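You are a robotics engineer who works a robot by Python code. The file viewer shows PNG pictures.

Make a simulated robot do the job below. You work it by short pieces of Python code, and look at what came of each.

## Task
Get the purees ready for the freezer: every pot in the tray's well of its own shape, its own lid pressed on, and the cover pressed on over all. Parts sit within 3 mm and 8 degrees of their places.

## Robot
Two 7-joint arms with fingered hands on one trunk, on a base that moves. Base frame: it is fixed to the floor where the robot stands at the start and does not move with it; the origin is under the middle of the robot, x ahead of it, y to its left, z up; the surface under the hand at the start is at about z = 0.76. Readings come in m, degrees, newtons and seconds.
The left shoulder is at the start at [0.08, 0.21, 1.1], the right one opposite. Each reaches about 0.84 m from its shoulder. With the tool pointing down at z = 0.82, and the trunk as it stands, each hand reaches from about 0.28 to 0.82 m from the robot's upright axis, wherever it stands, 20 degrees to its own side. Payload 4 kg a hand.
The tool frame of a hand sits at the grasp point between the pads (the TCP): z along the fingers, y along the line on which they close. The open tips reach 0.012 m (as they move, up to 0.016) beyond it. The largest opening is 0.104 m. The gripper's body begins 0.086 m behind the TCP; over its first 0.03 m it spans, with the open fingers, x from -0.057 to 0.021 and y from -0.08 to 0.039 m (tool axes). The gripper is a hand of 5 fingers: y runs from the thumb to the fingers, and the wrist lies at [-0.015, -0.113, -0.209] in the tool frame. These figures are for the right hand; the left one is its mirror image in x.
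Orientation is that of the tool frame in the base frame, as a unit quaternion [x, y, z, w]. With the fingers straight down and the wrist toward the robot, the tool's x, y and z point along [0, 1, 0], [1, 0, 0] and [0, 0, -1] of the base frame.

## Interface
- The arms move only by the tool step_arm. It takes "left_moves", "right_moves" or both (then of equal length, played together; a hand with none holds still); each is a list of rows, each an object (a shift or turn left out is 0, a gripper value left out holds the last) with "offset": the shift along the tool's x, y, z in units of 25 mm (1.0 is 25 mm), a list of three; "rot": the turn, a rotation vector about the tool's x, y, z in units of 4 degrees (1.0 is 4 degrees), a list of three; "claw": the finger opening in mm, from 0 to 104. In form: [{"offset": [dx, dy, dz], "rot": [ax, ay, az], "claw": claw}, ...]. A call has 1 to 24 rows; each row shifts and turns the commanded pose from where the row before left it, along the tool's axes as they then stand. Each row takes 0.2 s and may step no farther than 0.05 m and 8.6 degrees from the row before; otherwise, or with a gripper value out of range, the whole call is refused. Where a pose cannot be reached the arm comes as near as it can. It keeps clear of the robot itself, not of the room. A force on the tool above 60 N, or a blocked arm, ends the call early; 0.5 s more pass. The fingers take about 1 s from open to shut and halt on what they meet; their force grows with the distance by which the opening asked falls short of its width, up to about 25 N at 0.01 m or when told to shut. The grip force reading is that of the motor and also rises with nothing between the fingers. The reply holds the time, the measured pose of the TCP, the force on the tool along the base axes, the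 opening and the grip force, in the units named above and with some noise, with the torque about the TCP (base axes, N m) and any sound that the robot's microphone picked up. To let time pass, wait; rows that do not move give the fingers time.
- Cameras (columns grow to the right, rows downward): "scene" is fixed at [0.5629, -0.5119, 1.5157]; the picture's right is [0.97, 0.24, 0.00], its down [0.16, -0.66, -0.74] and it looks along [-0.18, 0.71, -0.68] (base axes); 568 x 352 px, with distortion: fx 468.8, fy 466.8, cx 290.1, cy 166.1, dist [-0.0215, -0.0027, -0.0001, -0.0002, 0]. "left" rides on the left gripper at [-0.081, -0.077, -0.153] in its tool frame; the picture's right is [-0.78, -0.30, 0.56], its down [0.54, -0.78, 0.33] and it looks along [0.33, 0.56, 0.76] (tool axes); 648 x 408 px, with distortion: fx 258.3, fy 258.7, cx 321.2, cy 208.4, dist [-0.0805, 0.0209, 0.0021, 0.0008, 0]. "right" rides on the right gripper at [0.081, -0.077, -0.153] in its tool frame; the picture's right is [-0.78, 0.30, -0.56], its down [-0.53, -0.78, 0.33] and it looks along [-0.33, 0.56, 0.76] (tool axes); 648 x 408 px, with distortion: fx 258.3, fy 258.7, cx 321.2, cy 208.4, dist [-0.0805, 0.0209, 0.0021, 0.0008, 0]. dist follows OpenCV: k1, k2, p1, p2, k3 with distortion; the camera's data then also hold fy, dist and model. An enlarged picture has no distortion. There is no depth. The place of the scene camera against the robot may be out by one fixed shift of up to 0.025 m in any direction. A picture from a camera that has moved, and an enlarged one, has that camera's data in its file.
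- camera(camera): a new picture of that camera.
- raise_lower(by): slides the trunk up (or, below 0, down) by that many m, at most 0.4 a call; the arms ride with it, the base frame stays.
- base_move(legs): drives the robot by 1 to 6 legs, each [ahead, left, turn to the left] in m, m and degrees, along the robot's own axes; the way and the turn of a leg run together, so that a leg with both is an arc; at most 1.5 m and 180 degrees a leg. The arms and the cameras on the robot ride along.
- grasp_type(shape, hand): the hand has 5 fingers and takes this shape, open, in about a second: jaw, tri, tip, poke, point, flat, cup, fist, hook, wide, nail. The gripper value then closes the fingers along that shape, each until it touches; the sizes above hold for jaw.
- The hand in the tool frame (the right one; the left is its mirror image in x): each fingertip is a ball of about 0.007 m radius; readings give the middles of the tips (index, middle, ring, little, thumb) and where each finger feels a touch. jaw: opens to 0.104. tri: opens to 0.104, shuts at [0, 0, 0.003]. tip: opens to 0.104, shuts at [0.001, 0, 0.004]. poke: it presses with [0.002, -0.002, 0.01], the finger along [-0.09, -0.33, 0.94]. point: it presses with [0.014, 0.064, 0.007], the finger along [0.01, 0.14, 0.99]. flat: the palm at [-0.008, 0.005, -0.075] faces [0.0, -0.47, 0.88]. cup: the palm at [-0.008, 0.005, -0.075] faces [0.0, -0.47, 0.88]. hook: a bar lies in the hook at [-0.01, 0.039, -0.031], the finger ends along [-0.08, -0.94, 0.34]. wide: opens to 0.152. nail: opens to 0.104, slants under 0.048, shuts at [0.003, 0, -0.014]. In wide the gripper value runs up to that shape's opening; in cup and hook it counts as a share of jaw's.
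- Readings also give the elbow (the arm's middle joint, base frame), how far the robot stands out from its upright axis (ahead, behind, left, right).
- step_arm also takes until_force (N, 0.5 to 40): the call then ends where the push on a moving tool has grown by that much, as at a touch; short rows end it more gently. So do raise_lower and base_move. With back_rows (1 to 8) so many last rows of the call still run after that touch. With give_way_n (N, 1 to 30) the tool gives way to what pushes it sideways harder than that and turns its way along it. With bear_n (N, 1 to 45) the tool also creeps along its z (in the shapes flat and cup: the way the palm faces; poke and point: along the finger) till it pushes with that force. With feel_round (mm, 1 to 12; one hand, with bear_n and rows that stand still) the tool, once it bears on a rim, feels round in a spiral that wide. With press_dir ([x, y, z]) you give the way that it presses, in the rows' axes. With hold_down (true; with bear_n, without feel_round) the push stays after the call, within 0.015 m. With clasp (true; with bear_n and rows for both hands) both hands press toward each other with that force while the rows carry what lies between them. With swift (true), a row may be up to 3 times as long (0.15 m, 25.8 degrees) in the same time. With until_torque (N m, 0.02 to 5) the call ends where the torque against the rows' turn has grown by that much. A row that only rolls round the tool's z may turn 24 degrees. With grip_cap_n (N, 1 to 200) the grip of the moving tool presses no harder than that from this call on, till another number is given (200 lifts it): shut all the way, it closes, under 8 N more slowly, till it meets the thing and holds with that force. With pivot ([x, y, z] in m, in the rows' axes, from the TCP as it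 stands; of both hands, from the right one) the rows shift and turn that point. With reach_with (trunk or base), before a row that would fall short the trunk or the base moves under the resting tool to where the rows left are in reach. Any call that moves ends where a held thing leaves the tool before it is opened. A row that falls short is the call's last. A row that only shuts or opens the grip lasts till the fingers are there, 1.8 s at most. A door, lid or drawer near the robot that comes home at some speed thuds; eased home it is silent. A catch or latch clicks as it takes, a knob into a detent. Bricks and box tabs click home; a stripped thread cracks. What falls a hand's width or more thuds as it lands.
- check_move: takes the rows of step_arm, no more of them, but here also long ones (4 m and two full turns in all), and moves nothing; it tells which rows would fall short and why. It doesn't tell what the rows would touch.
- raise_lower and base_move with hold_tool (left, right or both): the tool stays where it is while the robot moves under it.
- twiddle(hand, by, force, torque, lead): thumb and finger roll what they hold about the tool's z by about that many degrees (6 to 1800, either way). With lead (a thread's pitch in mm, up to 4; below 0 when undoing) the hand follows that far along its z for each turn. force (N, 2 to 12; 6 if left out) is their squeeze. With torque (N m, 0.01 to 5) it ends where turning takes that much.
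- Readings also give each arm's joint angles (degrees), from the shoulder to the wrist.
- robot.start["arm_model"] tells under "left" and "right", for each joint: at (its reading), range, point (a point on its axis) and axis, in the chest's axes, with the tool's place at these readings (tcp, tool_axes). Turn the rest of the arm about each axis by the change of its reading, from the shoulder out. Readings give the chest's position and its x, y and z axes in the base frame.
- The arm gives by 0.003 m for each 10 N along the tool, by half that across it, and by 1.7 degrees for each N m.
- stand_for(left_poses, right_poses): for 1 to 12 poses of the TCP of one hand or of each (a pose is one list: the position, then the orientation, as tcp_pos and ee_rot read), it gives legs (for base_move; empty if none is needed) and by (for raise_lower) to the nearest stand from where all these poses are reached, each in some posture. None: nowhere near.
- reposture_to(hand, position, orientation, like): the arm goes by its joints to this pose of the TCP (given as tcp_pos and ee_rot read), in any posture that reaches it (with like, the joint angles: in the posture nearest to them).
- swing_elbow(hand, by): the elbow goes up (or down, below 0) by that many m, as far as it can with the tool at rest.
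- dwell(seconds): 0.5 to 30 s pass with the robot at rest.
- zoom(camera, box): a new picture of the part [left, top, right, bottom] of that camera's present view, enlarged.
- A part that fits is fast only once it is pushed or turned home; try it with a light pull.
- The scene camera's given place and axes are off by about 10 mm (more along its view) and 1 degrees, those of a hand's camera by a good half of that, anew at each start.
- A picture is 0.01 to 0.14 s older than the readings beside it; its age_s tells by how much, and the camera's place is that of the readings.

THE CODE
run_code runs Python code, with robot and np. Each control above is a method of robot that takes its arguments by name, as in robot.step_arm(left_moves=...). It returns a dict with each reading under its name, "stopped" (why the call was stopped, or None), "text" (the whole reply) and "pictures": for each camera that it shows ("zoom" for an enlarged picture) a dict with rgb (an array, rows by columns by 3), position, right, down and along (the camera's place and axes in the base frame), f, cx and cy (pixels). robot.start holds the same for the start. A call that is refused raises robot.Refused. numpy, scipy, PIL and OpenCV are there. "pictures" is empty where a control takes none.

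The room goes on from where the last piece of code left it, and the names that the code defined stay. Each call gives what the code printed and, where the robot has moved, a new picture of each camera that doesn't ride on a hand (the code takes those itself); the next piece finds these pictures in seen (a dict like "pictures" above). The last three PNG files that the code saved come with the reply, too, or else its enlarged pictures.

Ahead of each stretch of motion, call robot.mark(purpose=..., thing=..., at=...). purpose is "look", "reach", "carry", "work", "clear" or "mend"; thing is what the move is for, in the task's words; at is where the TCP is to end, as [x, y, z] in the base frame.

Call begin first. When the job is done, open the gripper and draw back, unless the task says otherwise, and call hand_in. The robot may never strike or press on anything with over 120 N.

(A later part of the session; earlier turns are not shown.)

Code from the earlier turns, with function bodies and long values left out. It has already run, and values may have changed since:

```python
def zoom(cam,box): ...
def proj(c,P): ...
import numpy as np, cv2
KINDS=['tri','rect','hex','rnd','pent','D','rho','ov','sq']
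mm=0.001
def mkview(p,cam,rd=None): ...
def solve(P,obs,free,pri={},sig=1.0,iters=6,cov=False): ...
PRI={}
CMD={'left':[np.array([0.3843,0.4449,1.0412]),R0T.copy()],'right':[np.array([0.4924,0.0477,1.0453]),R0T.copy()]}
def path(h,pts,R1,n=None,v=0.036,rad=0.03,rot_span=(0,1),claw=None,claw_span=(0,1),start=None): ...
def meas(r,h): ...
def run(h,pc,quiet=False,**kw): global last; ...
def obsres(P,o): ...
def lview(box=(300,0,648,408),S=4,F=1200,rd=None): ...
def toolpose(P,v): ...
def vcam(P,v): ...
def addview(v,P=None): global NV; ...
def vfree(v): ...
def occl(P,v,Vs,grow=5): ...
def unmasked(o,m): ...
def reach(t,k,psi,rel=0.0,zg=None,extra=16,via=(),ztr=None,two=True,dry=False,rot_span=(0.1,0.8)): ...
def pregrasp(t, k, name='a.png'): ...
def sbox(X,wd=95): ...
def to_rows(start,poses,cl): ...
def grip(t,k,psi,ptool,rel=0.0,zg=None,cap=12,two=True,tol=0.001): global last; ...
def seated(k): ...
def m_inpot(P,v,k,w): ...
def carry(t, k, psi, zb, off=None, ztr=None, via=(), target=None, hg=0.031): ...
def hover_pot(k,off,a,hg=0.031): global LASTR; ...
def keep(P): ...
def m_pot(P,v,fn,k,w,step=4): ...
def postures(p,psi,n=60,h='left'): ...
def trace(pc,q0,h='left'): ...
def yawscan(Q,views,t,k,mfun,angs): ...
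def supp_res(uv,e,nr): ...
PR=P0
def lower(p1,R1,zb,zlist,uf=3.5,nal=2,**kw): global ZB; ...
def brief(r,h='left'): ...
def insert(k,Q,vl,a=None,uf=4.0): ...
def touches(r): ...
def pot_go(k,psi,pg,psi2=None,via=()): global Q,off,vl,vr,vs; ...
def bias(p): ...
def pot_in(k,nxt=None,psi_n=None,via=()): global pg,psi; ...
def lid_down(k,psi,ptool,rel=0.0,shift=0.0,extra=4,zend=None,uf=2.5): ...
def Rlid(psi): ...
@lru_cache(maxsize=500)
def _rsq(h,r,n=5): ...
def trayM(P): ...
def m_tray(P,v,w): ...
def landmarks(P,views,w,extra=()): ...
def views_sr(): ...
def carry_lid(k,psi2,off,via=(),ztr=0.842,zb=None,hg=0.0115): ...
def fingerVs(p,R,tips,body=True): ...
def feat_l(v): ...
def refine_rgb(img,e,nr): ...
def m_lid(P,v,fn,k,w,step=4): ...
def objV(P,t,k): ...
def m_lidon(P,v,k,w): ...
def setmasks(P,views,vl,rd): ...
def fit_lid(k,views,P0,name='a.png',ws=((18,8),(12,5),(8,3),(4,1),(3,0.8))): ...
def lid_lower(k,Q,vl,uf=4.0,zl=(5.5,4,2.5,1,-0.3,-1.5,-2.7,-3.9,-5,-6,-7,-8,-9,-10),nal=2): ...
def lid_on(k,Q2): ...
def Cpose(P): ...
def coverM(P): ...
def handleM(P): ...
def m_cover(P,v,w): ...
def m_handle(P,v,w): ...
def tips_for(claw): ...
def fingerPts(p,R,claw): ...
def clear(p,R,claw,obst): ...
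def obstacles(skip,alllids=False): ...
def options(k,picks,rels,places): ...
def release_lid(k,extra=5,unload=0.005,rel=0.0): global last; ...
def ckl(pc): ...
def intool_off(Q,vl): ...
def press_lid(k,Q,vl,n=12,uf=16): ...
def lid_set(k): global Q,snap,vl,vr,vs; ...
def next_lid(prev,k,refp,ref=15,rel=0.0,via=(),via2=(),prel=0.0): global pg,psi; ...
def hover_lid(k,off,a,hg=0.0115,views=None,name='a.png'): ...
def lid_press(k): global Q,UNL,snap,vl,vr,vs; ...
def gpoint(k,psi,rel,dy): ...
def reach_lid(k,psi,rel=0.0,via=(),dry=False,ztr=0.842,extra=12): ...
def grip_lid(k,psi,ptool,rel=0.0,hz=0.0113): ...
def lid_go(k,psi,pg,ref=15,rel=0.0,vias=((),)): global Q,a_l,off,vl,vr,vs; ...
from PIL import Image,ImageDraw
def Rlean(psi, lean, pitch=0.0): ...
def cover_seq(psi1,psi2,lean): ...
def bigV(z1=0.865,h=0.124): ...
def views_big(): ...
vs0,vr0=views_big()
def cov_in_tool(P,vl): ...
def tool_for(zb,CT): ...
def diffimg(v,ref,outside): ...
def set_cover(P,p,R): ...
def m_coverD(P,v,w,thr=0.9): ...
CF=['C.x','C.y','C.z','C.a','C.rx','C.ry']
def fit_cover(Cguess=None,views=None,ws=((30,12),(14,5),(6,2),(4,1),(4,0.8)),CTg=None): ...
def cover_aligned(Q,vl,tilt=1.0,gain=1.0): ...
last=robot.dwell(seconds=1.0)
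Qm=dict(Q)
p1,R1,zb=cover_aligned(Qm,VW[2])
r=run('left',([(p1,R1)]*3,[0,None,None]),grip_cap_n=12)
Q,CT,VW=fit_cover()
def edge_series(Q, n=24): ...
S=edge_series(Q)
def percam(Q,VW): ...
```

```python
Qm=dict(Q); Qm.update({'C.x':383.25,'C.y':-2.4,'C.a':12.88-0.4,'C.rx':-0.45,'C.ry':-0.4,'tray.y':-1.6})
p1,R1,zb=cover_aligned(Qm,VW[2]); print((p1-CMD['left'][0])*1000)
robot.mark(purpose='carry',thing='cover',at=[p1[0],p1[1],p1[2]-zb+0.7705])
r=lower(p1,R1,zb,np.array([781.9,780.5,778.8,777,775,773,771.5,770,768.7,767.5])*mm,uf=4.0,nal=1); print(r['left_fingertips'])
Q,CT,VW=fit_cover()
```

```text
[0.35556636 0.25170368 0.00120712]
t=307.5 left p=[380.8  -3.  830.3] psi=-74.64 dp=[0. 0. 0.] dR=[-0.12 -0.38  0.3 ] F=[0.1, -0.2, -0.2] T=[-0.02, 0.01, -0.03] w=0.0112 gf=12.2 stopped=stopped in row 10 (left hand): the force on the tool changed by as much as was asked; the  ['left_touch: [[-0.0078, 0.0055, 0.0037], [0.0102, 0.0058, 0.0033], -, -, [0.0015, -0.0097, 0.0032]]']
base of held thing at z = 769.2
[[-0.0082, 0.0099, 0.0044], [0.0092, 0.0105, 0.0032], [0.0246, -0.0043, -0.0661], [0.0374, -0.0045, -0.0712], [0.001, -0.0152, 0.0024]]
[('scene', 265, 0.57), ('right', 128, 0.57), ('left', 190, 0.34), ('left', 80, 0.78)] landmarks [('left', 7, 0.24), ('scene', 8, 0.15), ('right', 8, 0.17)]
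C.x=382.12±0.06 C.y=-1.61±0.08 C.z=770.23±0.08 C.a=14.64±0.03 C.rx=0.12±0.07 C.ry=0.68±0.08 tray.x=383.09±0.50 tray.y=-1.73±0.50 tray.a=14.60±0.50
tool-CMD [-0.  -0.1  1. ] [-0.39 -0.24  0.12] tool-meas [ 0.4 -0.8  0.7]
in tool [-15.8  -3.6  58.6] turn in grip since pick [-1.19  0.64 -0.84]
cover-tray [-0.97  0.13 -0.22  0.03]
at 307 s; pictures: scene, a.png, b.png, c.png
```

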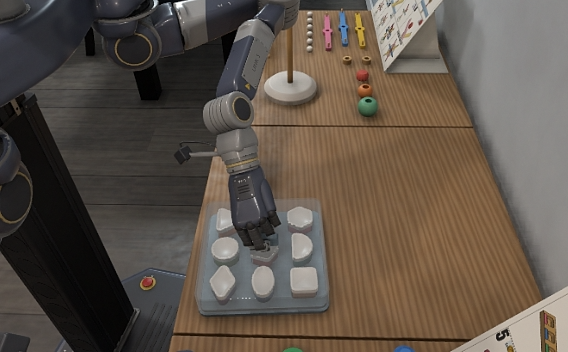

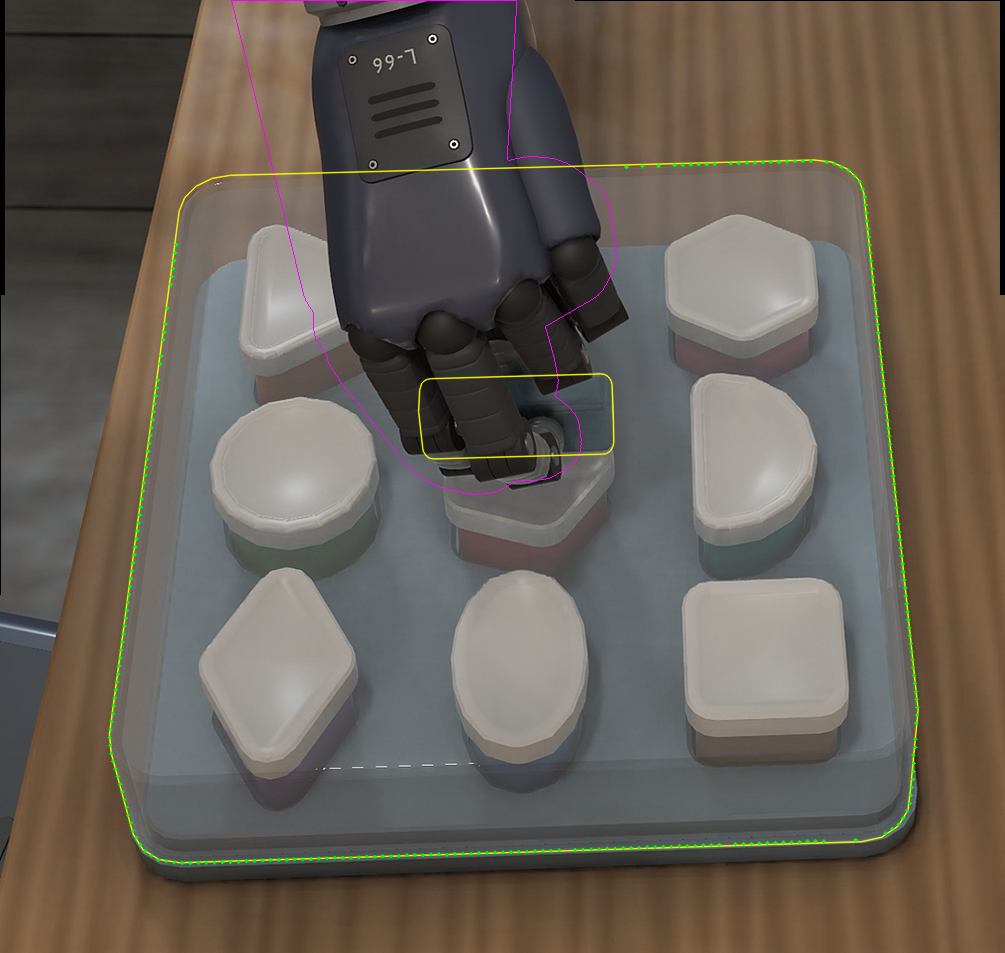

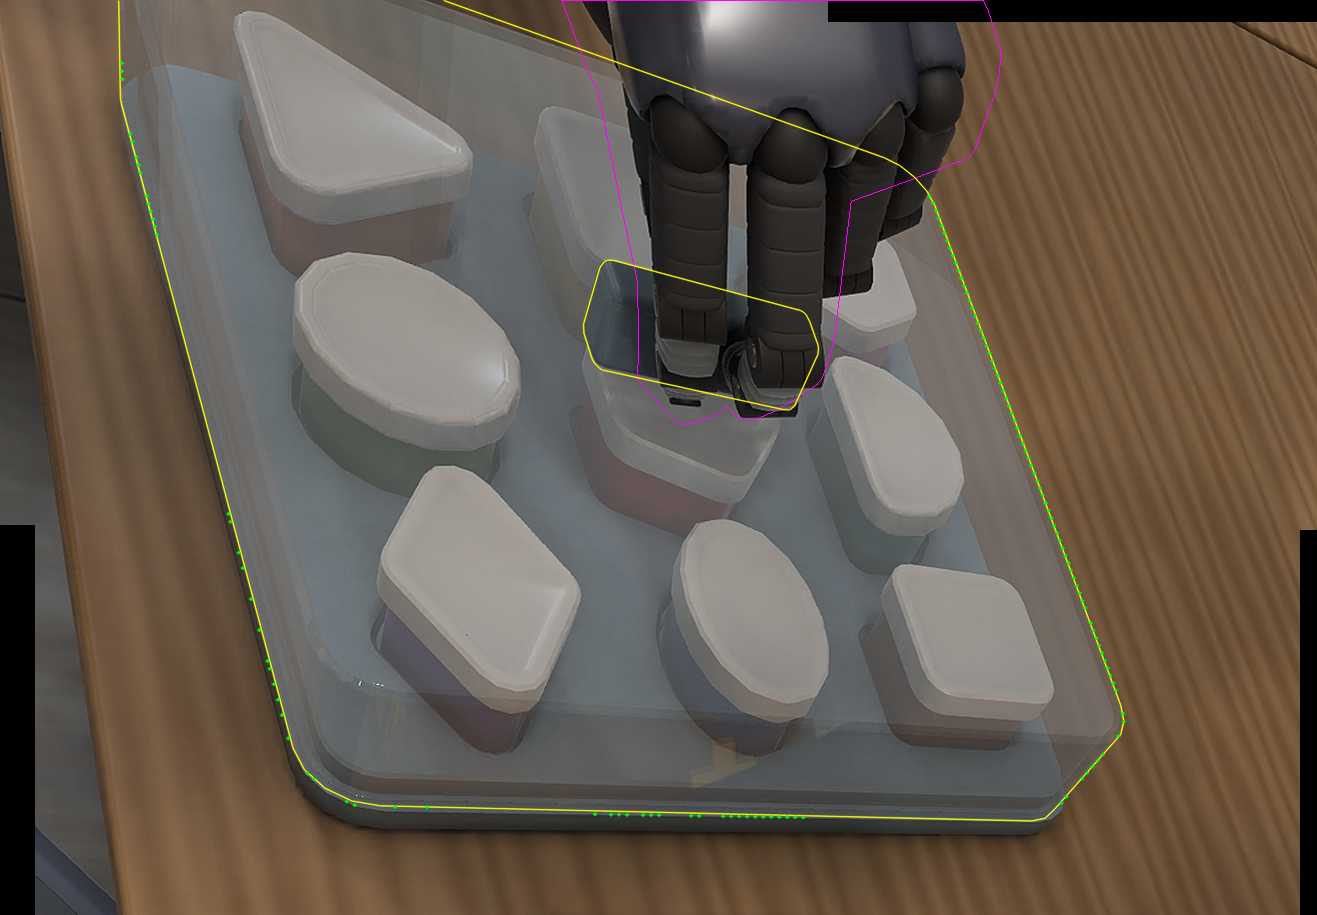

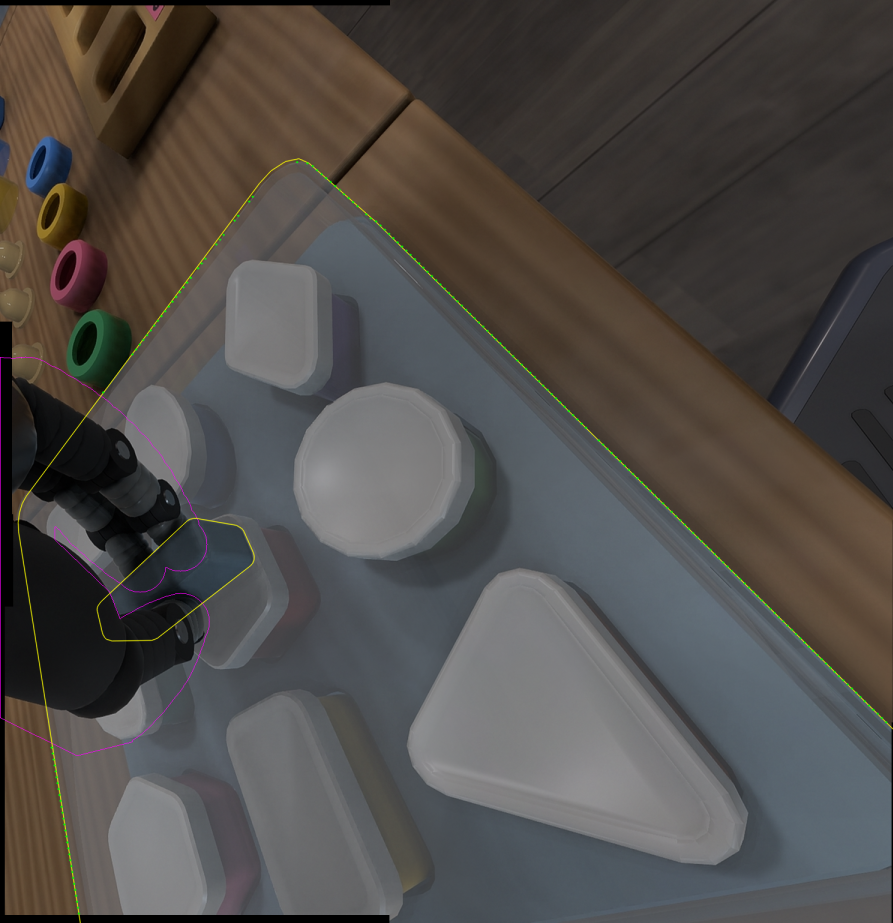

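```python
pt,_=toolpose(Q,VW[2]); CMD['left'][0]=pt.copy(); R=CMD['left'][1]
robot.mark(purpose='work',thing='cover',at=[pt[0],pt[1],pt[2]-0.003])
dx=np.array([0.0003,0,0])
poses=[(pt+dx-[0,0,d*mm],R) for d in (2,4,6,7.5,9,10,10,10)]
r=run('left',(poses,[0]+[None]*7),until_force=25,grip_cap_n=20); print(r['text'])
Q,CT,VW=fit_cover()
```

```text
t=309.2 left p=[380.9  -5.  829.2] psi=-74.83 dp=[-0.6 -1.2  8.2] dR=[-0.49 -0.89  0.12] F=[1.2, 1.9, 20.0] T=[0.07, -0.02, 0.03] w=0.0094 gf=20.2 stopped= ['left_mean force: [0.89, 1.97, 20.4]', 'left_touch: [[-0.009, 0.0054, 0.0046], [0.0077, 0.0051, 0.0024], -, -, [0.0012, -0.0105, 0.003]]', 'heard: snap']
t: 309.2
left_tcp_pos: [0.3809, -0.005, 0.8292]
left_ee_rot: [0.98, 0.133, 0.149, -0.003]
left_force: [1.2, 1.9, 20.0]
left_mean force: [0.89, 1.97, 20.4]
left_torque: [0.07, -0.02, 0.03]
left_gripper_width: 0.0094
left_gripper_force: 20.2
left_shape: tri
left_fingertips: [[-0.0086, 0.0088, 0.0042], [0.0076, 0.0101, 0.0032], [0.0246, -0.0043, -0.0661], [0.0374, -0.0045, -0.0712], [0.0011, -0.0155, 0.0029]]
left_touch: [[-0.009, 0.0054, 0.0046], [0.0077, 0.0051, 0.0024], -, -, [0.0012, -0.0105, 0.003]]
left_joint angles: [33.0, 90.3, -108.3, 121.3, 46.3, -43.3, 28.0]
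left_elbow: [0.3192, 0.3921, 1.1074]
right_tcp_pos: [0.3988, -0.3609, 0.97]
right_ee_rot: [0.261, 0.965, -0.001, 0.002]
right_force: [-0.1, 0.5, 0.0]
right_mean force: [0.26, 0.36, -0.58]
right_torque: [0.03, 0.0, 0.0]
right_gripper_width: 0.1039
right_gripper_force: 0.3
right_shape: jaw
right_fingertips: [[0.0054, 0.0578, 0.0028], [-0.0116, 0.0595, 0.0039], [-0.0279, 0.0591, 0.0001], [-0.0428, 0.0575, -0.0189], [0.0, -0.0588, 0.0019]]
right_joint angles: [84.1, 79.3, -62.1, 93.4, 109.4, -94.2, -47.1]
right_elbow: [0.0926, -0.5029, 1.0371]
left joints allow a turn about the tool's z of: [20.0, -100.0]
trunk travel left (down, up): [-0.476, 0.364]
robot x, y, heading: [0.0037, 0.0028, 0.1]
stands out: [0.475, 0.27, 0.458, 0.56]
chest position: [0.0008, -0.0015, 1.1002]
chest axes: [[1.0, 0.0001, -0.0007], [-0.0001, 1.0, 0.0006], [0.0007, -0.0006, 1.0]]
heard: snap
[('scene', 275, 0.51), ('right', 234, 0.37), ('left', 189, 0.44), ('left', 73, 0.78)] landmarks [('left', 7, 0.28), ('scene', 8, 0.14), ('right', 10, 0.22)]
C.x=382.23±0.05 C.y=-1.81±0.08 C.z=770.17±0.08 C.a=14.65±0.03 C.rx=0.02±0.07 C.ry=0.60±0.08 tray.x=383.06±0.47 tray.y=-1.44±0.43 tray.a=14.96±0.42
tool-CMD [-0.3 -0.5  8.6] [-0.69 -0.82  0.05] tool-meas [0.3 0.7 0.3]
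in tool [-15.7  -4.3  57.2] turn in grip since pick [-0.98  1.14 -0.77]
cover-tray [-0.84 -0.37 -0.28 -0.3 ]
at 309 s; pictures: scene, a.png, b.png, c.png
```

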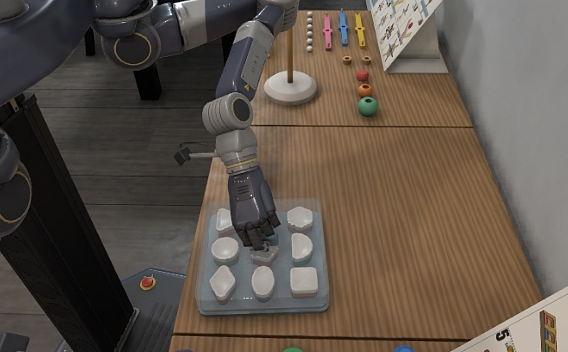

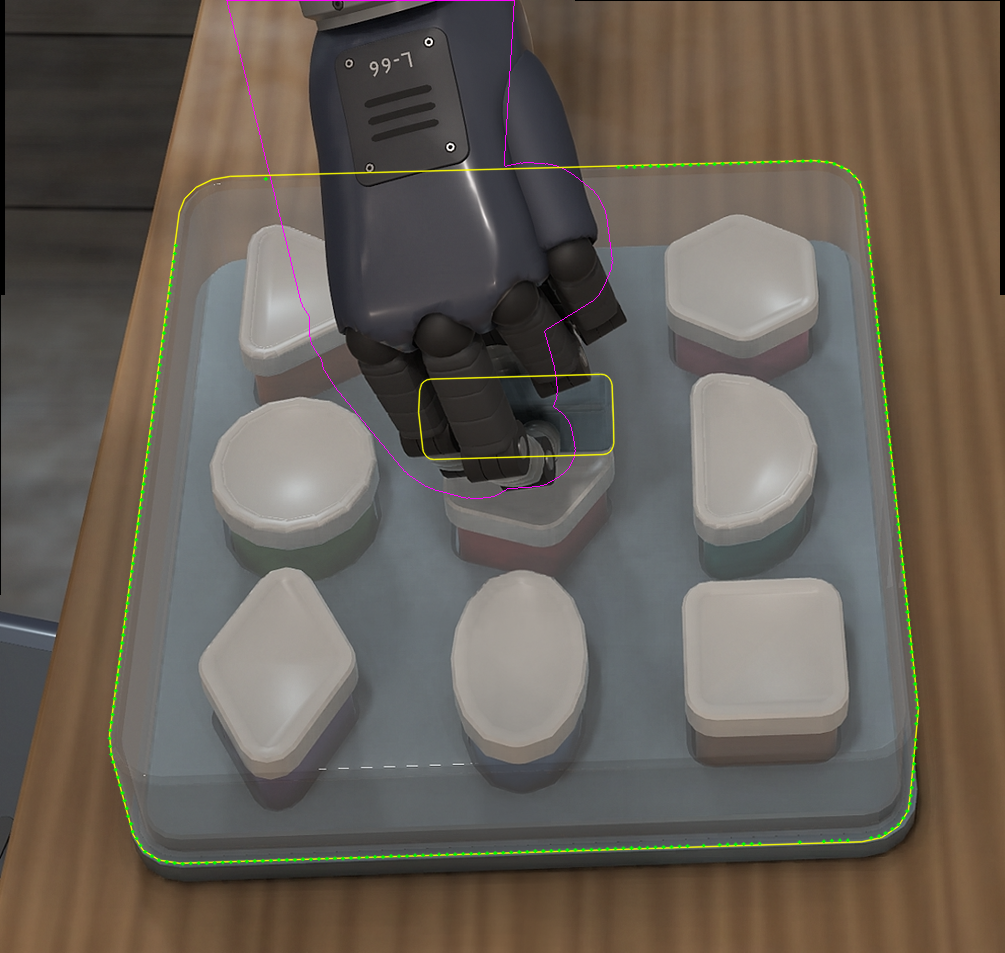

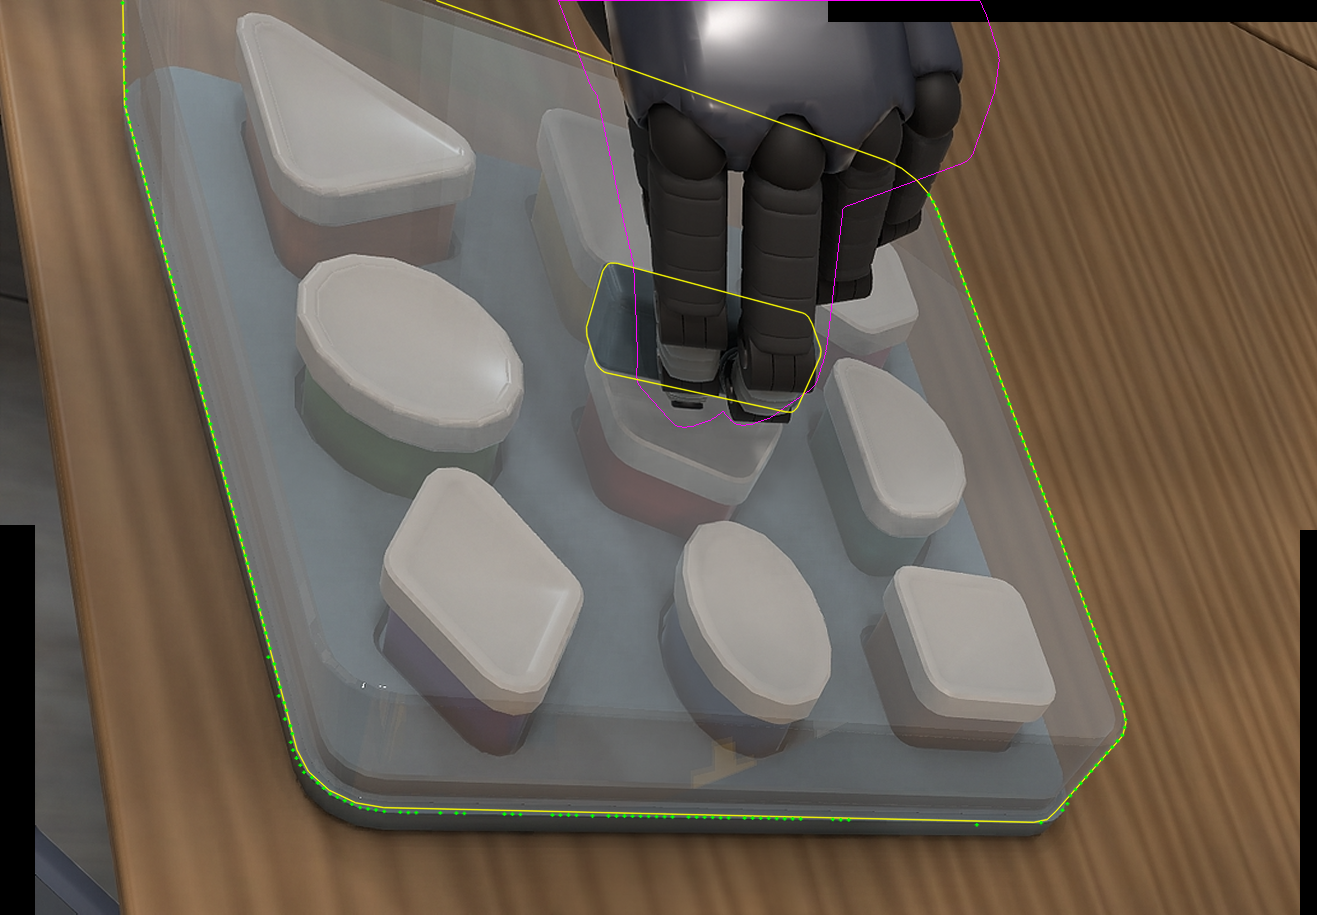

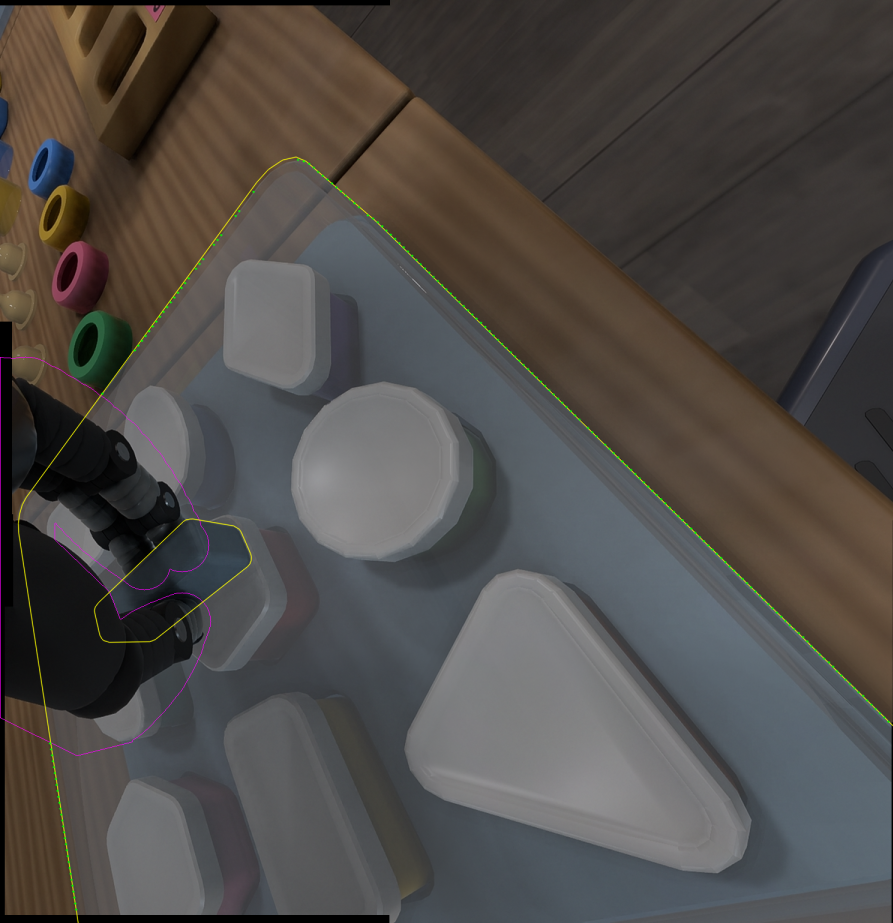

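```python
p,R=CMD['left']; g=p+[0,0,0.0083]
end=np.array([0.44,0.06,0.96]); Rend=Rlean(-60,8)
pc2=path('left',[[g[0],g[1],0.885],end],Rend,v=0.03,rad=0.03,rot_span=(0.3,1),claw=90,claw_span=(0.25,1),start=[g,R])
pc=([(g,R),(g,R)]+pc2[0],[None,34]+pc2[1]); t_=ckl(pc); print(len(pc[0]),t_)
if t_.startswith('every'):
    robot.mark(purpose='clear',thing='cover',at=list(end))
    r=run('left',([(g,R),(g,R)],[None,34]))
    if r['left_gripper_width']>0.026 and not r['stopped']:
        r=run('left',pc2); print(r['left_elbow'],r['left_fingertips'])
        vs,vr=views_big(); Image.fromarray(vs['rgb']).save('a.png'); Image.fromarray(vr['rgb']).save('b.png')
        Image.fromarray(robot.camera(camera='left')['pictures']['left']['rgb']).resize((1296,816)).save('c.png')
```

```text
10 every row is in reach
t=310.9 left p=[380.6  -3.8 829. ] psi=-74.79 dp=[-0.9 -0.  -0.3] dR=[-0.34 -0.28  0.14] F=[-0.4, -0.7, 3.5] T=[-0.1, 0.02, -0.02] w=0.0384 gf=0.2 stopped= ['left_touch: [[-0.0135, 0.0299, 0.0109], -, -, -, -]']
t=313.0 left p=[439.1  60.8 959.9] psi=-59.91 dp=[-0.9  0.8 -0.1] dR=[-0.18 -0.25  0.09] F=[-0.2, -0.4, -0.7] T=[0.02, 0.04, -0.02] w=0.0906 gf=0.0 stopped= []
[0.271, 0.4369, 1.1438] [[-0.0093, 0.0524, 0.004], [0.0097, 0.052, 0.004], [0.0249, -0.0072, -0.0559], [0.0363, -0.008, -0.0622], [0.0003, -0.0529, 0.0033]]
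at 313 s; pictures: scene, a.png, b.png, c.png
```

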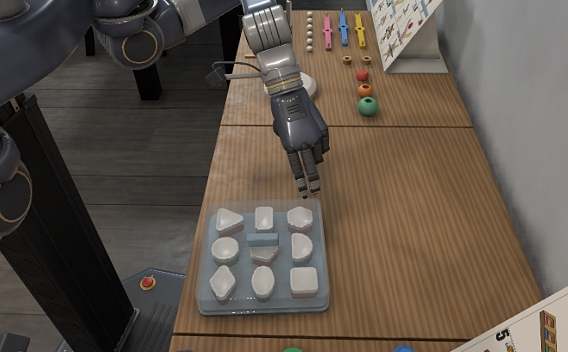

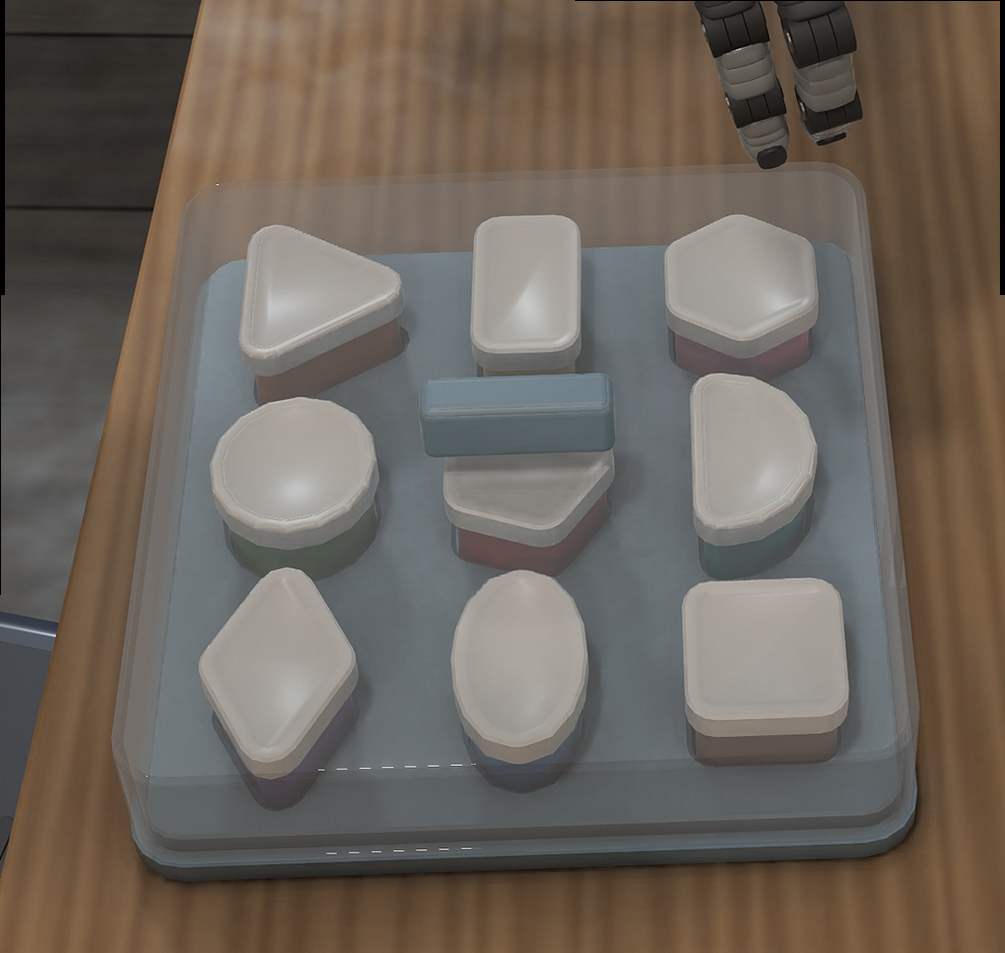

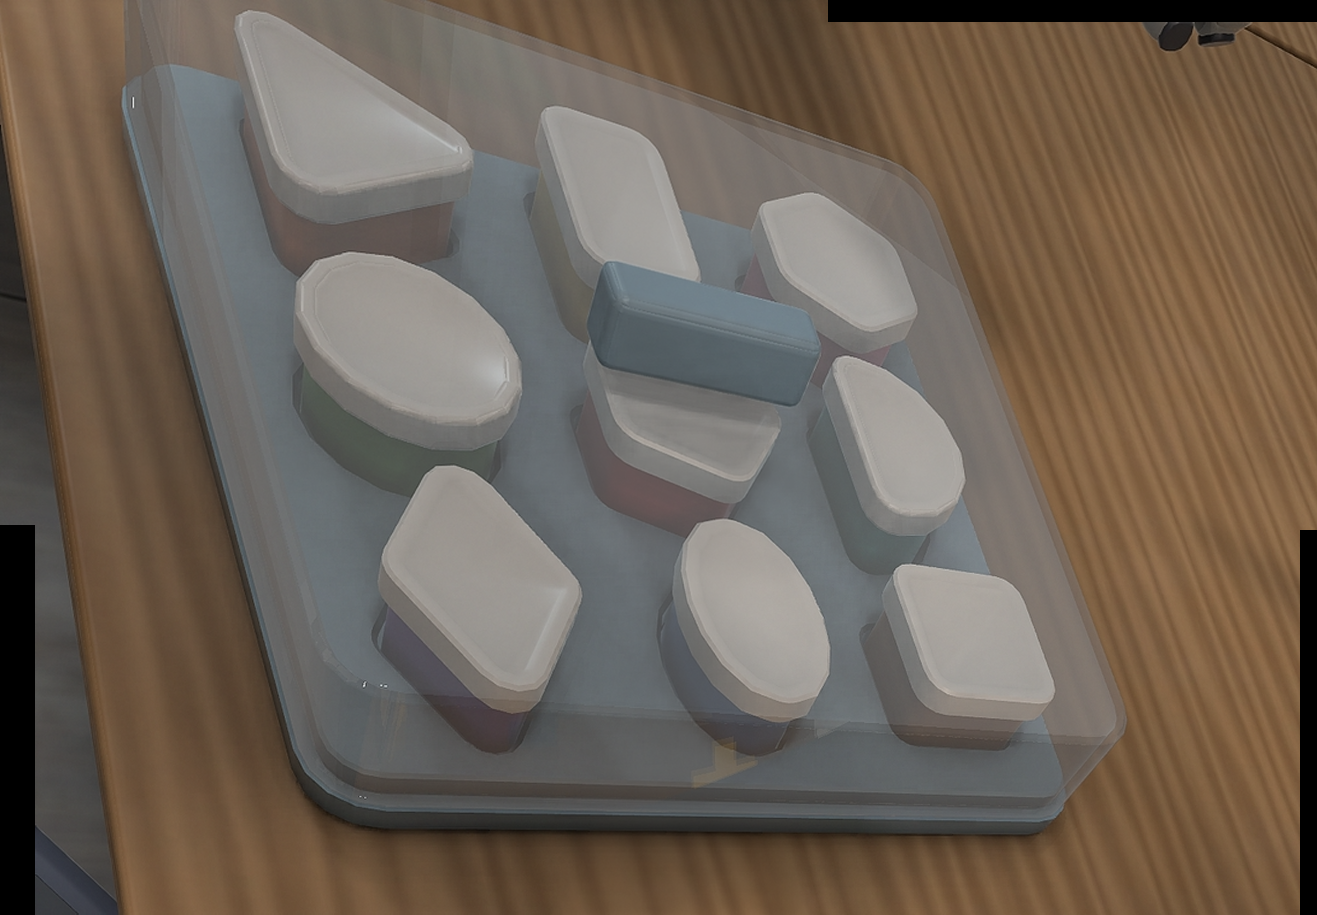

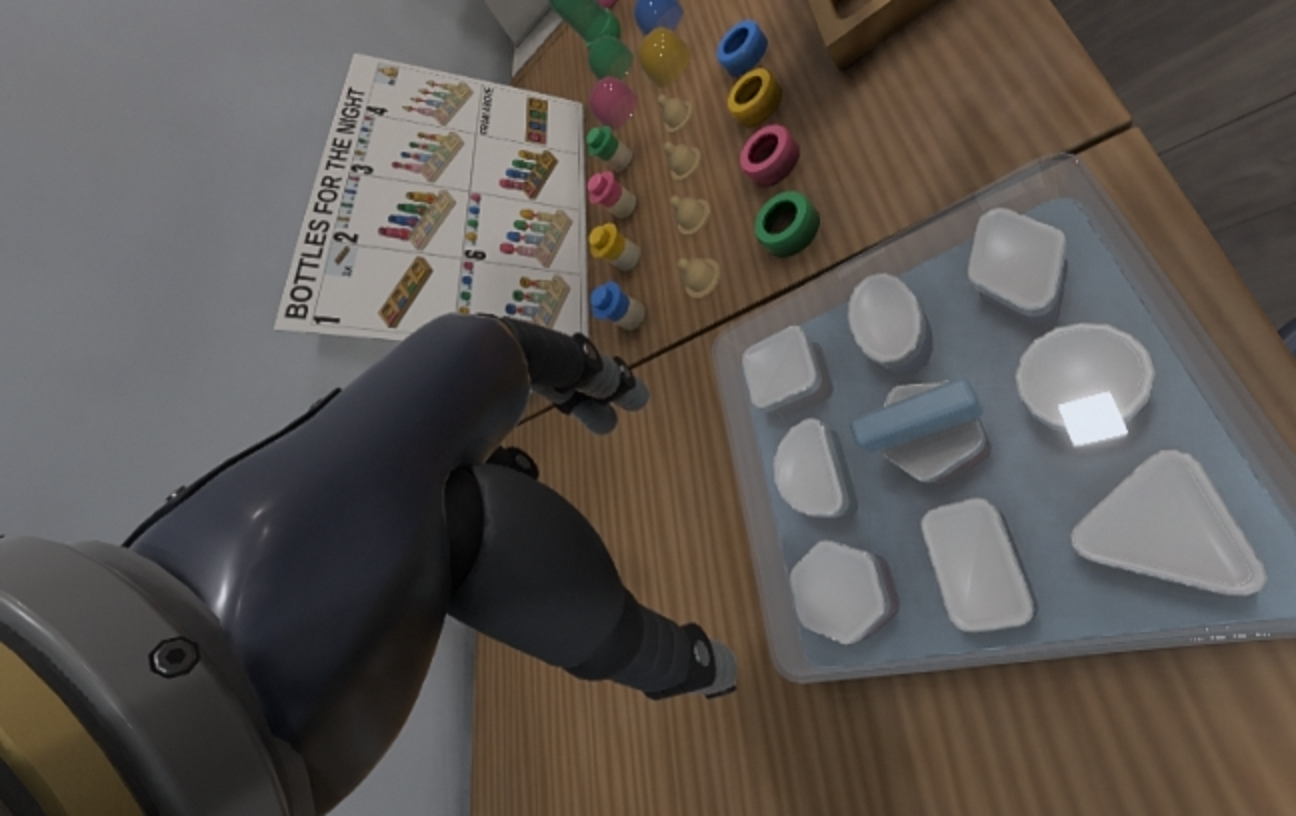

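```python
P=dict(PR); P.update({n:Q[n] for n in CF}); addview(vr,P)
vlw=lview((330,40,648,380),4,1000); addview(vlw,P); vlw['fmask']=vlw['mask']
pm,Rm=meas(last,'left'); F=fingerVs(pm,Rm,last['left_fingertips'])
for v,ref in((vs,vs0),(vr,vr0)):
    v['D'],Mw,g=diffimg(v,ref,~occl(P,v,[coverM(P)]+F,30)); v['fmask']=v['mask']=occl(P,v,F,14)
pri=dict(PRI); i=vlw['id']; pri.update({f'v{i}.t{j}':(0,1.5) for j in range(3)}); pri.update({f'v{i}.r{j}':(0,.3) for j in range(3)})
lf=[f'lid.{j}.{c}' for j in KINDS for c in 'xyza']
for n in lf: pri[n]=(PR[n],0.5)
for ww,sg in((12,5),(6,2),(4,1),(4,0.8)):
    oc=[m_coverD(P,vs,min(ww,6)),m_coverD(P,vr,min(ww,6)),m_cover(P,vlw,ww)]+[m_handle(P,v,ww) for v in(vs,vr,vlw)]; oc=[o for o in oc if o and len(o['e'])>5]
    lm=[o for o in (unmasked(m_lidon(P,v,k,ww),v['mask']|occl(P,v,[handleM(P)],8)) for v in(vs,vr,vlw) for k in KINDS) if o]
    P=solve(P,oc+lm,CF+vfree(vr)+vfree(vlw)+(lf if ww<5 else []),pri,sg,4)
print([(o['v']['cam'],len(o['e']),float(np.median(np.abs(obsres(P,o))).round(2))) for o in oc])
print('cover-tray',np.round([P['C.x']-P['tray.x'],P['C.y']-P['tray.y'],P['C.z']-770.45,P['C.a']-P['tray.a'],P['C.rx'],P['C.ry']],2))
for j in KINDS: print(j,[round(float(P[f'lid.{j}.{c}']-PR[f'lid.{j}.{c}']),2) for c in 'xyza'])
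A=robot.start['pictures']['scene']['rgb']; B=robot.camera(camera='scene')['pictures']['scene']['rgb']
Image.fromarray(np.vstack([A,B])).resize((1136,1408)).save('a.png')
Image.fromarray(np.vstack([cv2.resize(vr['rgb'][640:860,260:1160],None,fx=1.8,fy=1.8),cv2.resize(vs['rgb'][700:900,70:970],None,fx=1.8,fy=1.8)])).save('b.png')
```

```text
[('scene', 294, 0.22), ('right', 271, 0.74), ('left', 341, 0.2), ('scene', 93, 1.28), ('right', 103, 1.29), ('left', 126, 1.17)]
cover-tray [-0.07 -0.07 -0.67 -0.02 -0.19  0.09]
tri [-0.1, 0.11, -0.14, 0.06]
rect [-0.01, 0.14, -0.12, -0.02]
hex [-0.05, 0.03, -0.05, 0.06]
rnd [-0.05, 0.1, -0.14, 0.03]
pent [0.01, 0.09, -0.1, 0.0]
D [0.0, -0.03, 0.05, 0.02]
rho [-0.08, 0.09, 0.07, -0.22]
ov [0.05, -0.08, 0.09, -0.1]
sq [0.03, -0.05, 0.11, -0.01]
at 313 s; pictures: a.png, b.png
```

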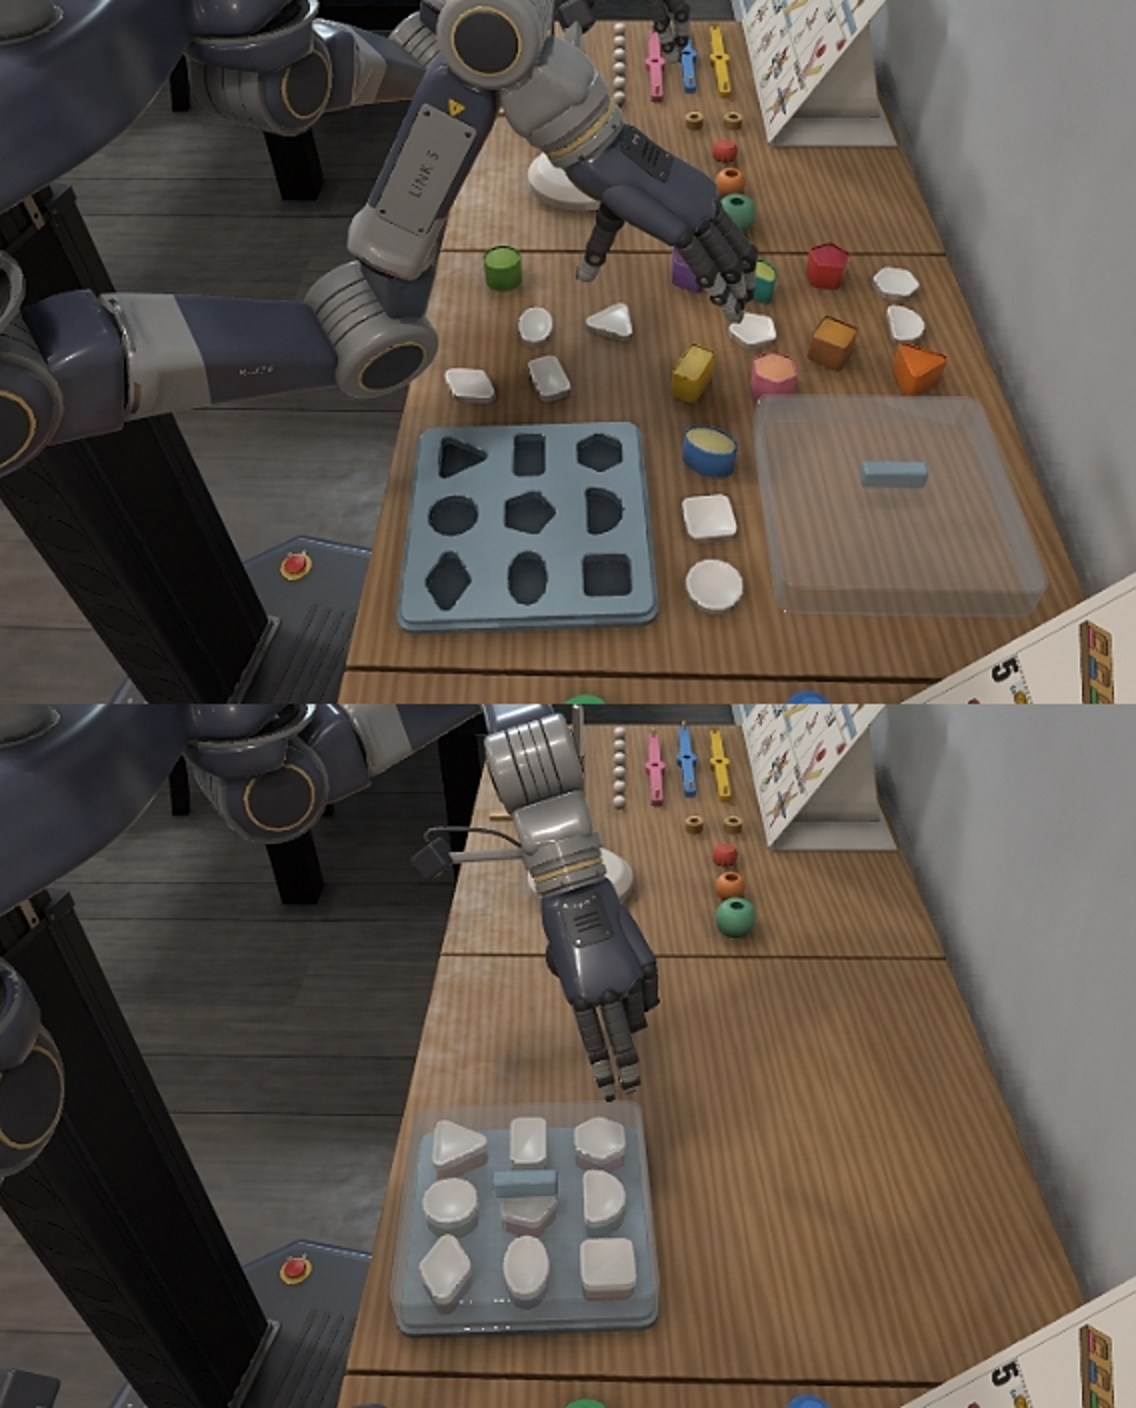

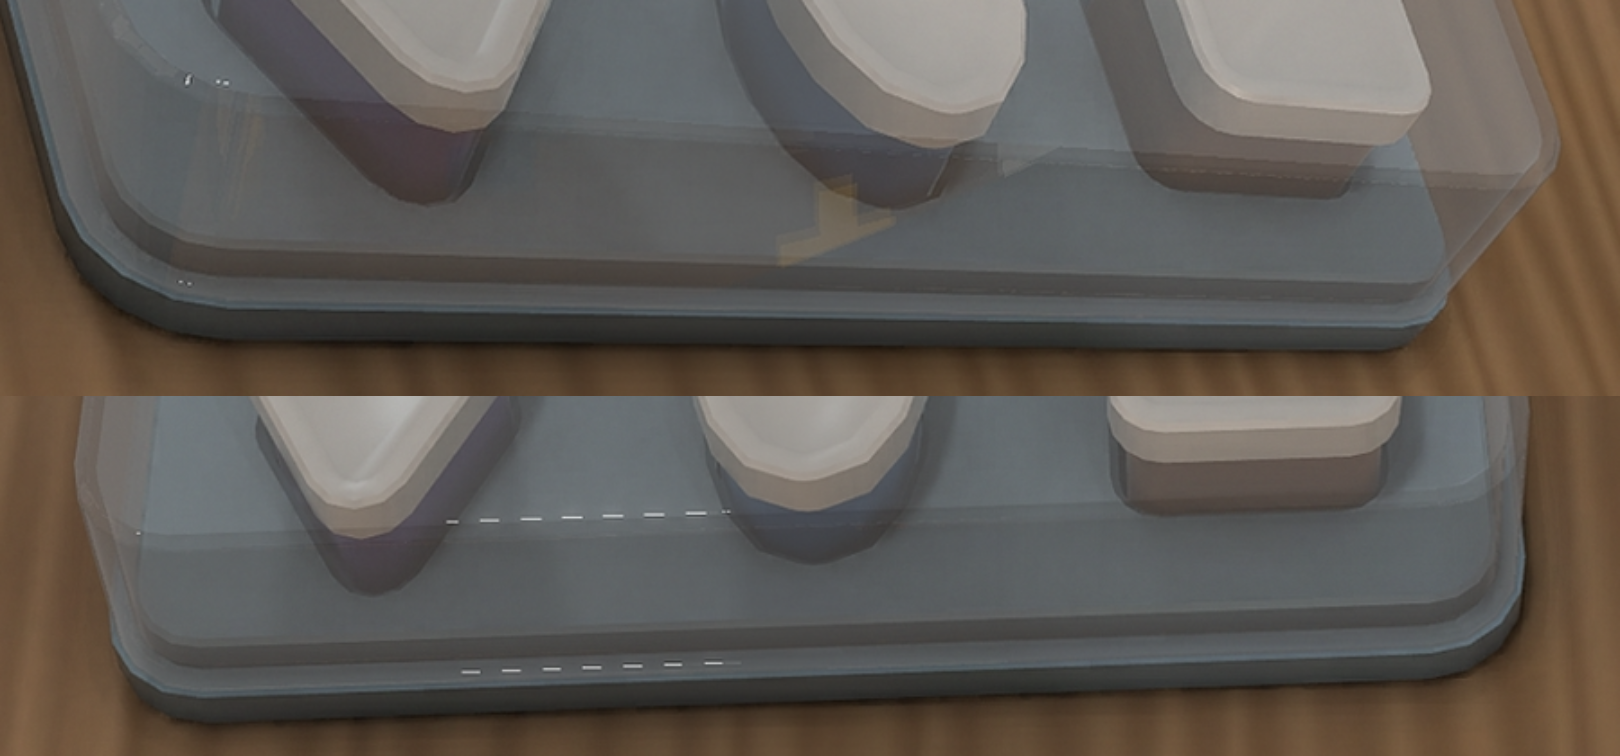

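Request:
hand_in()

```text
Handed in.
```

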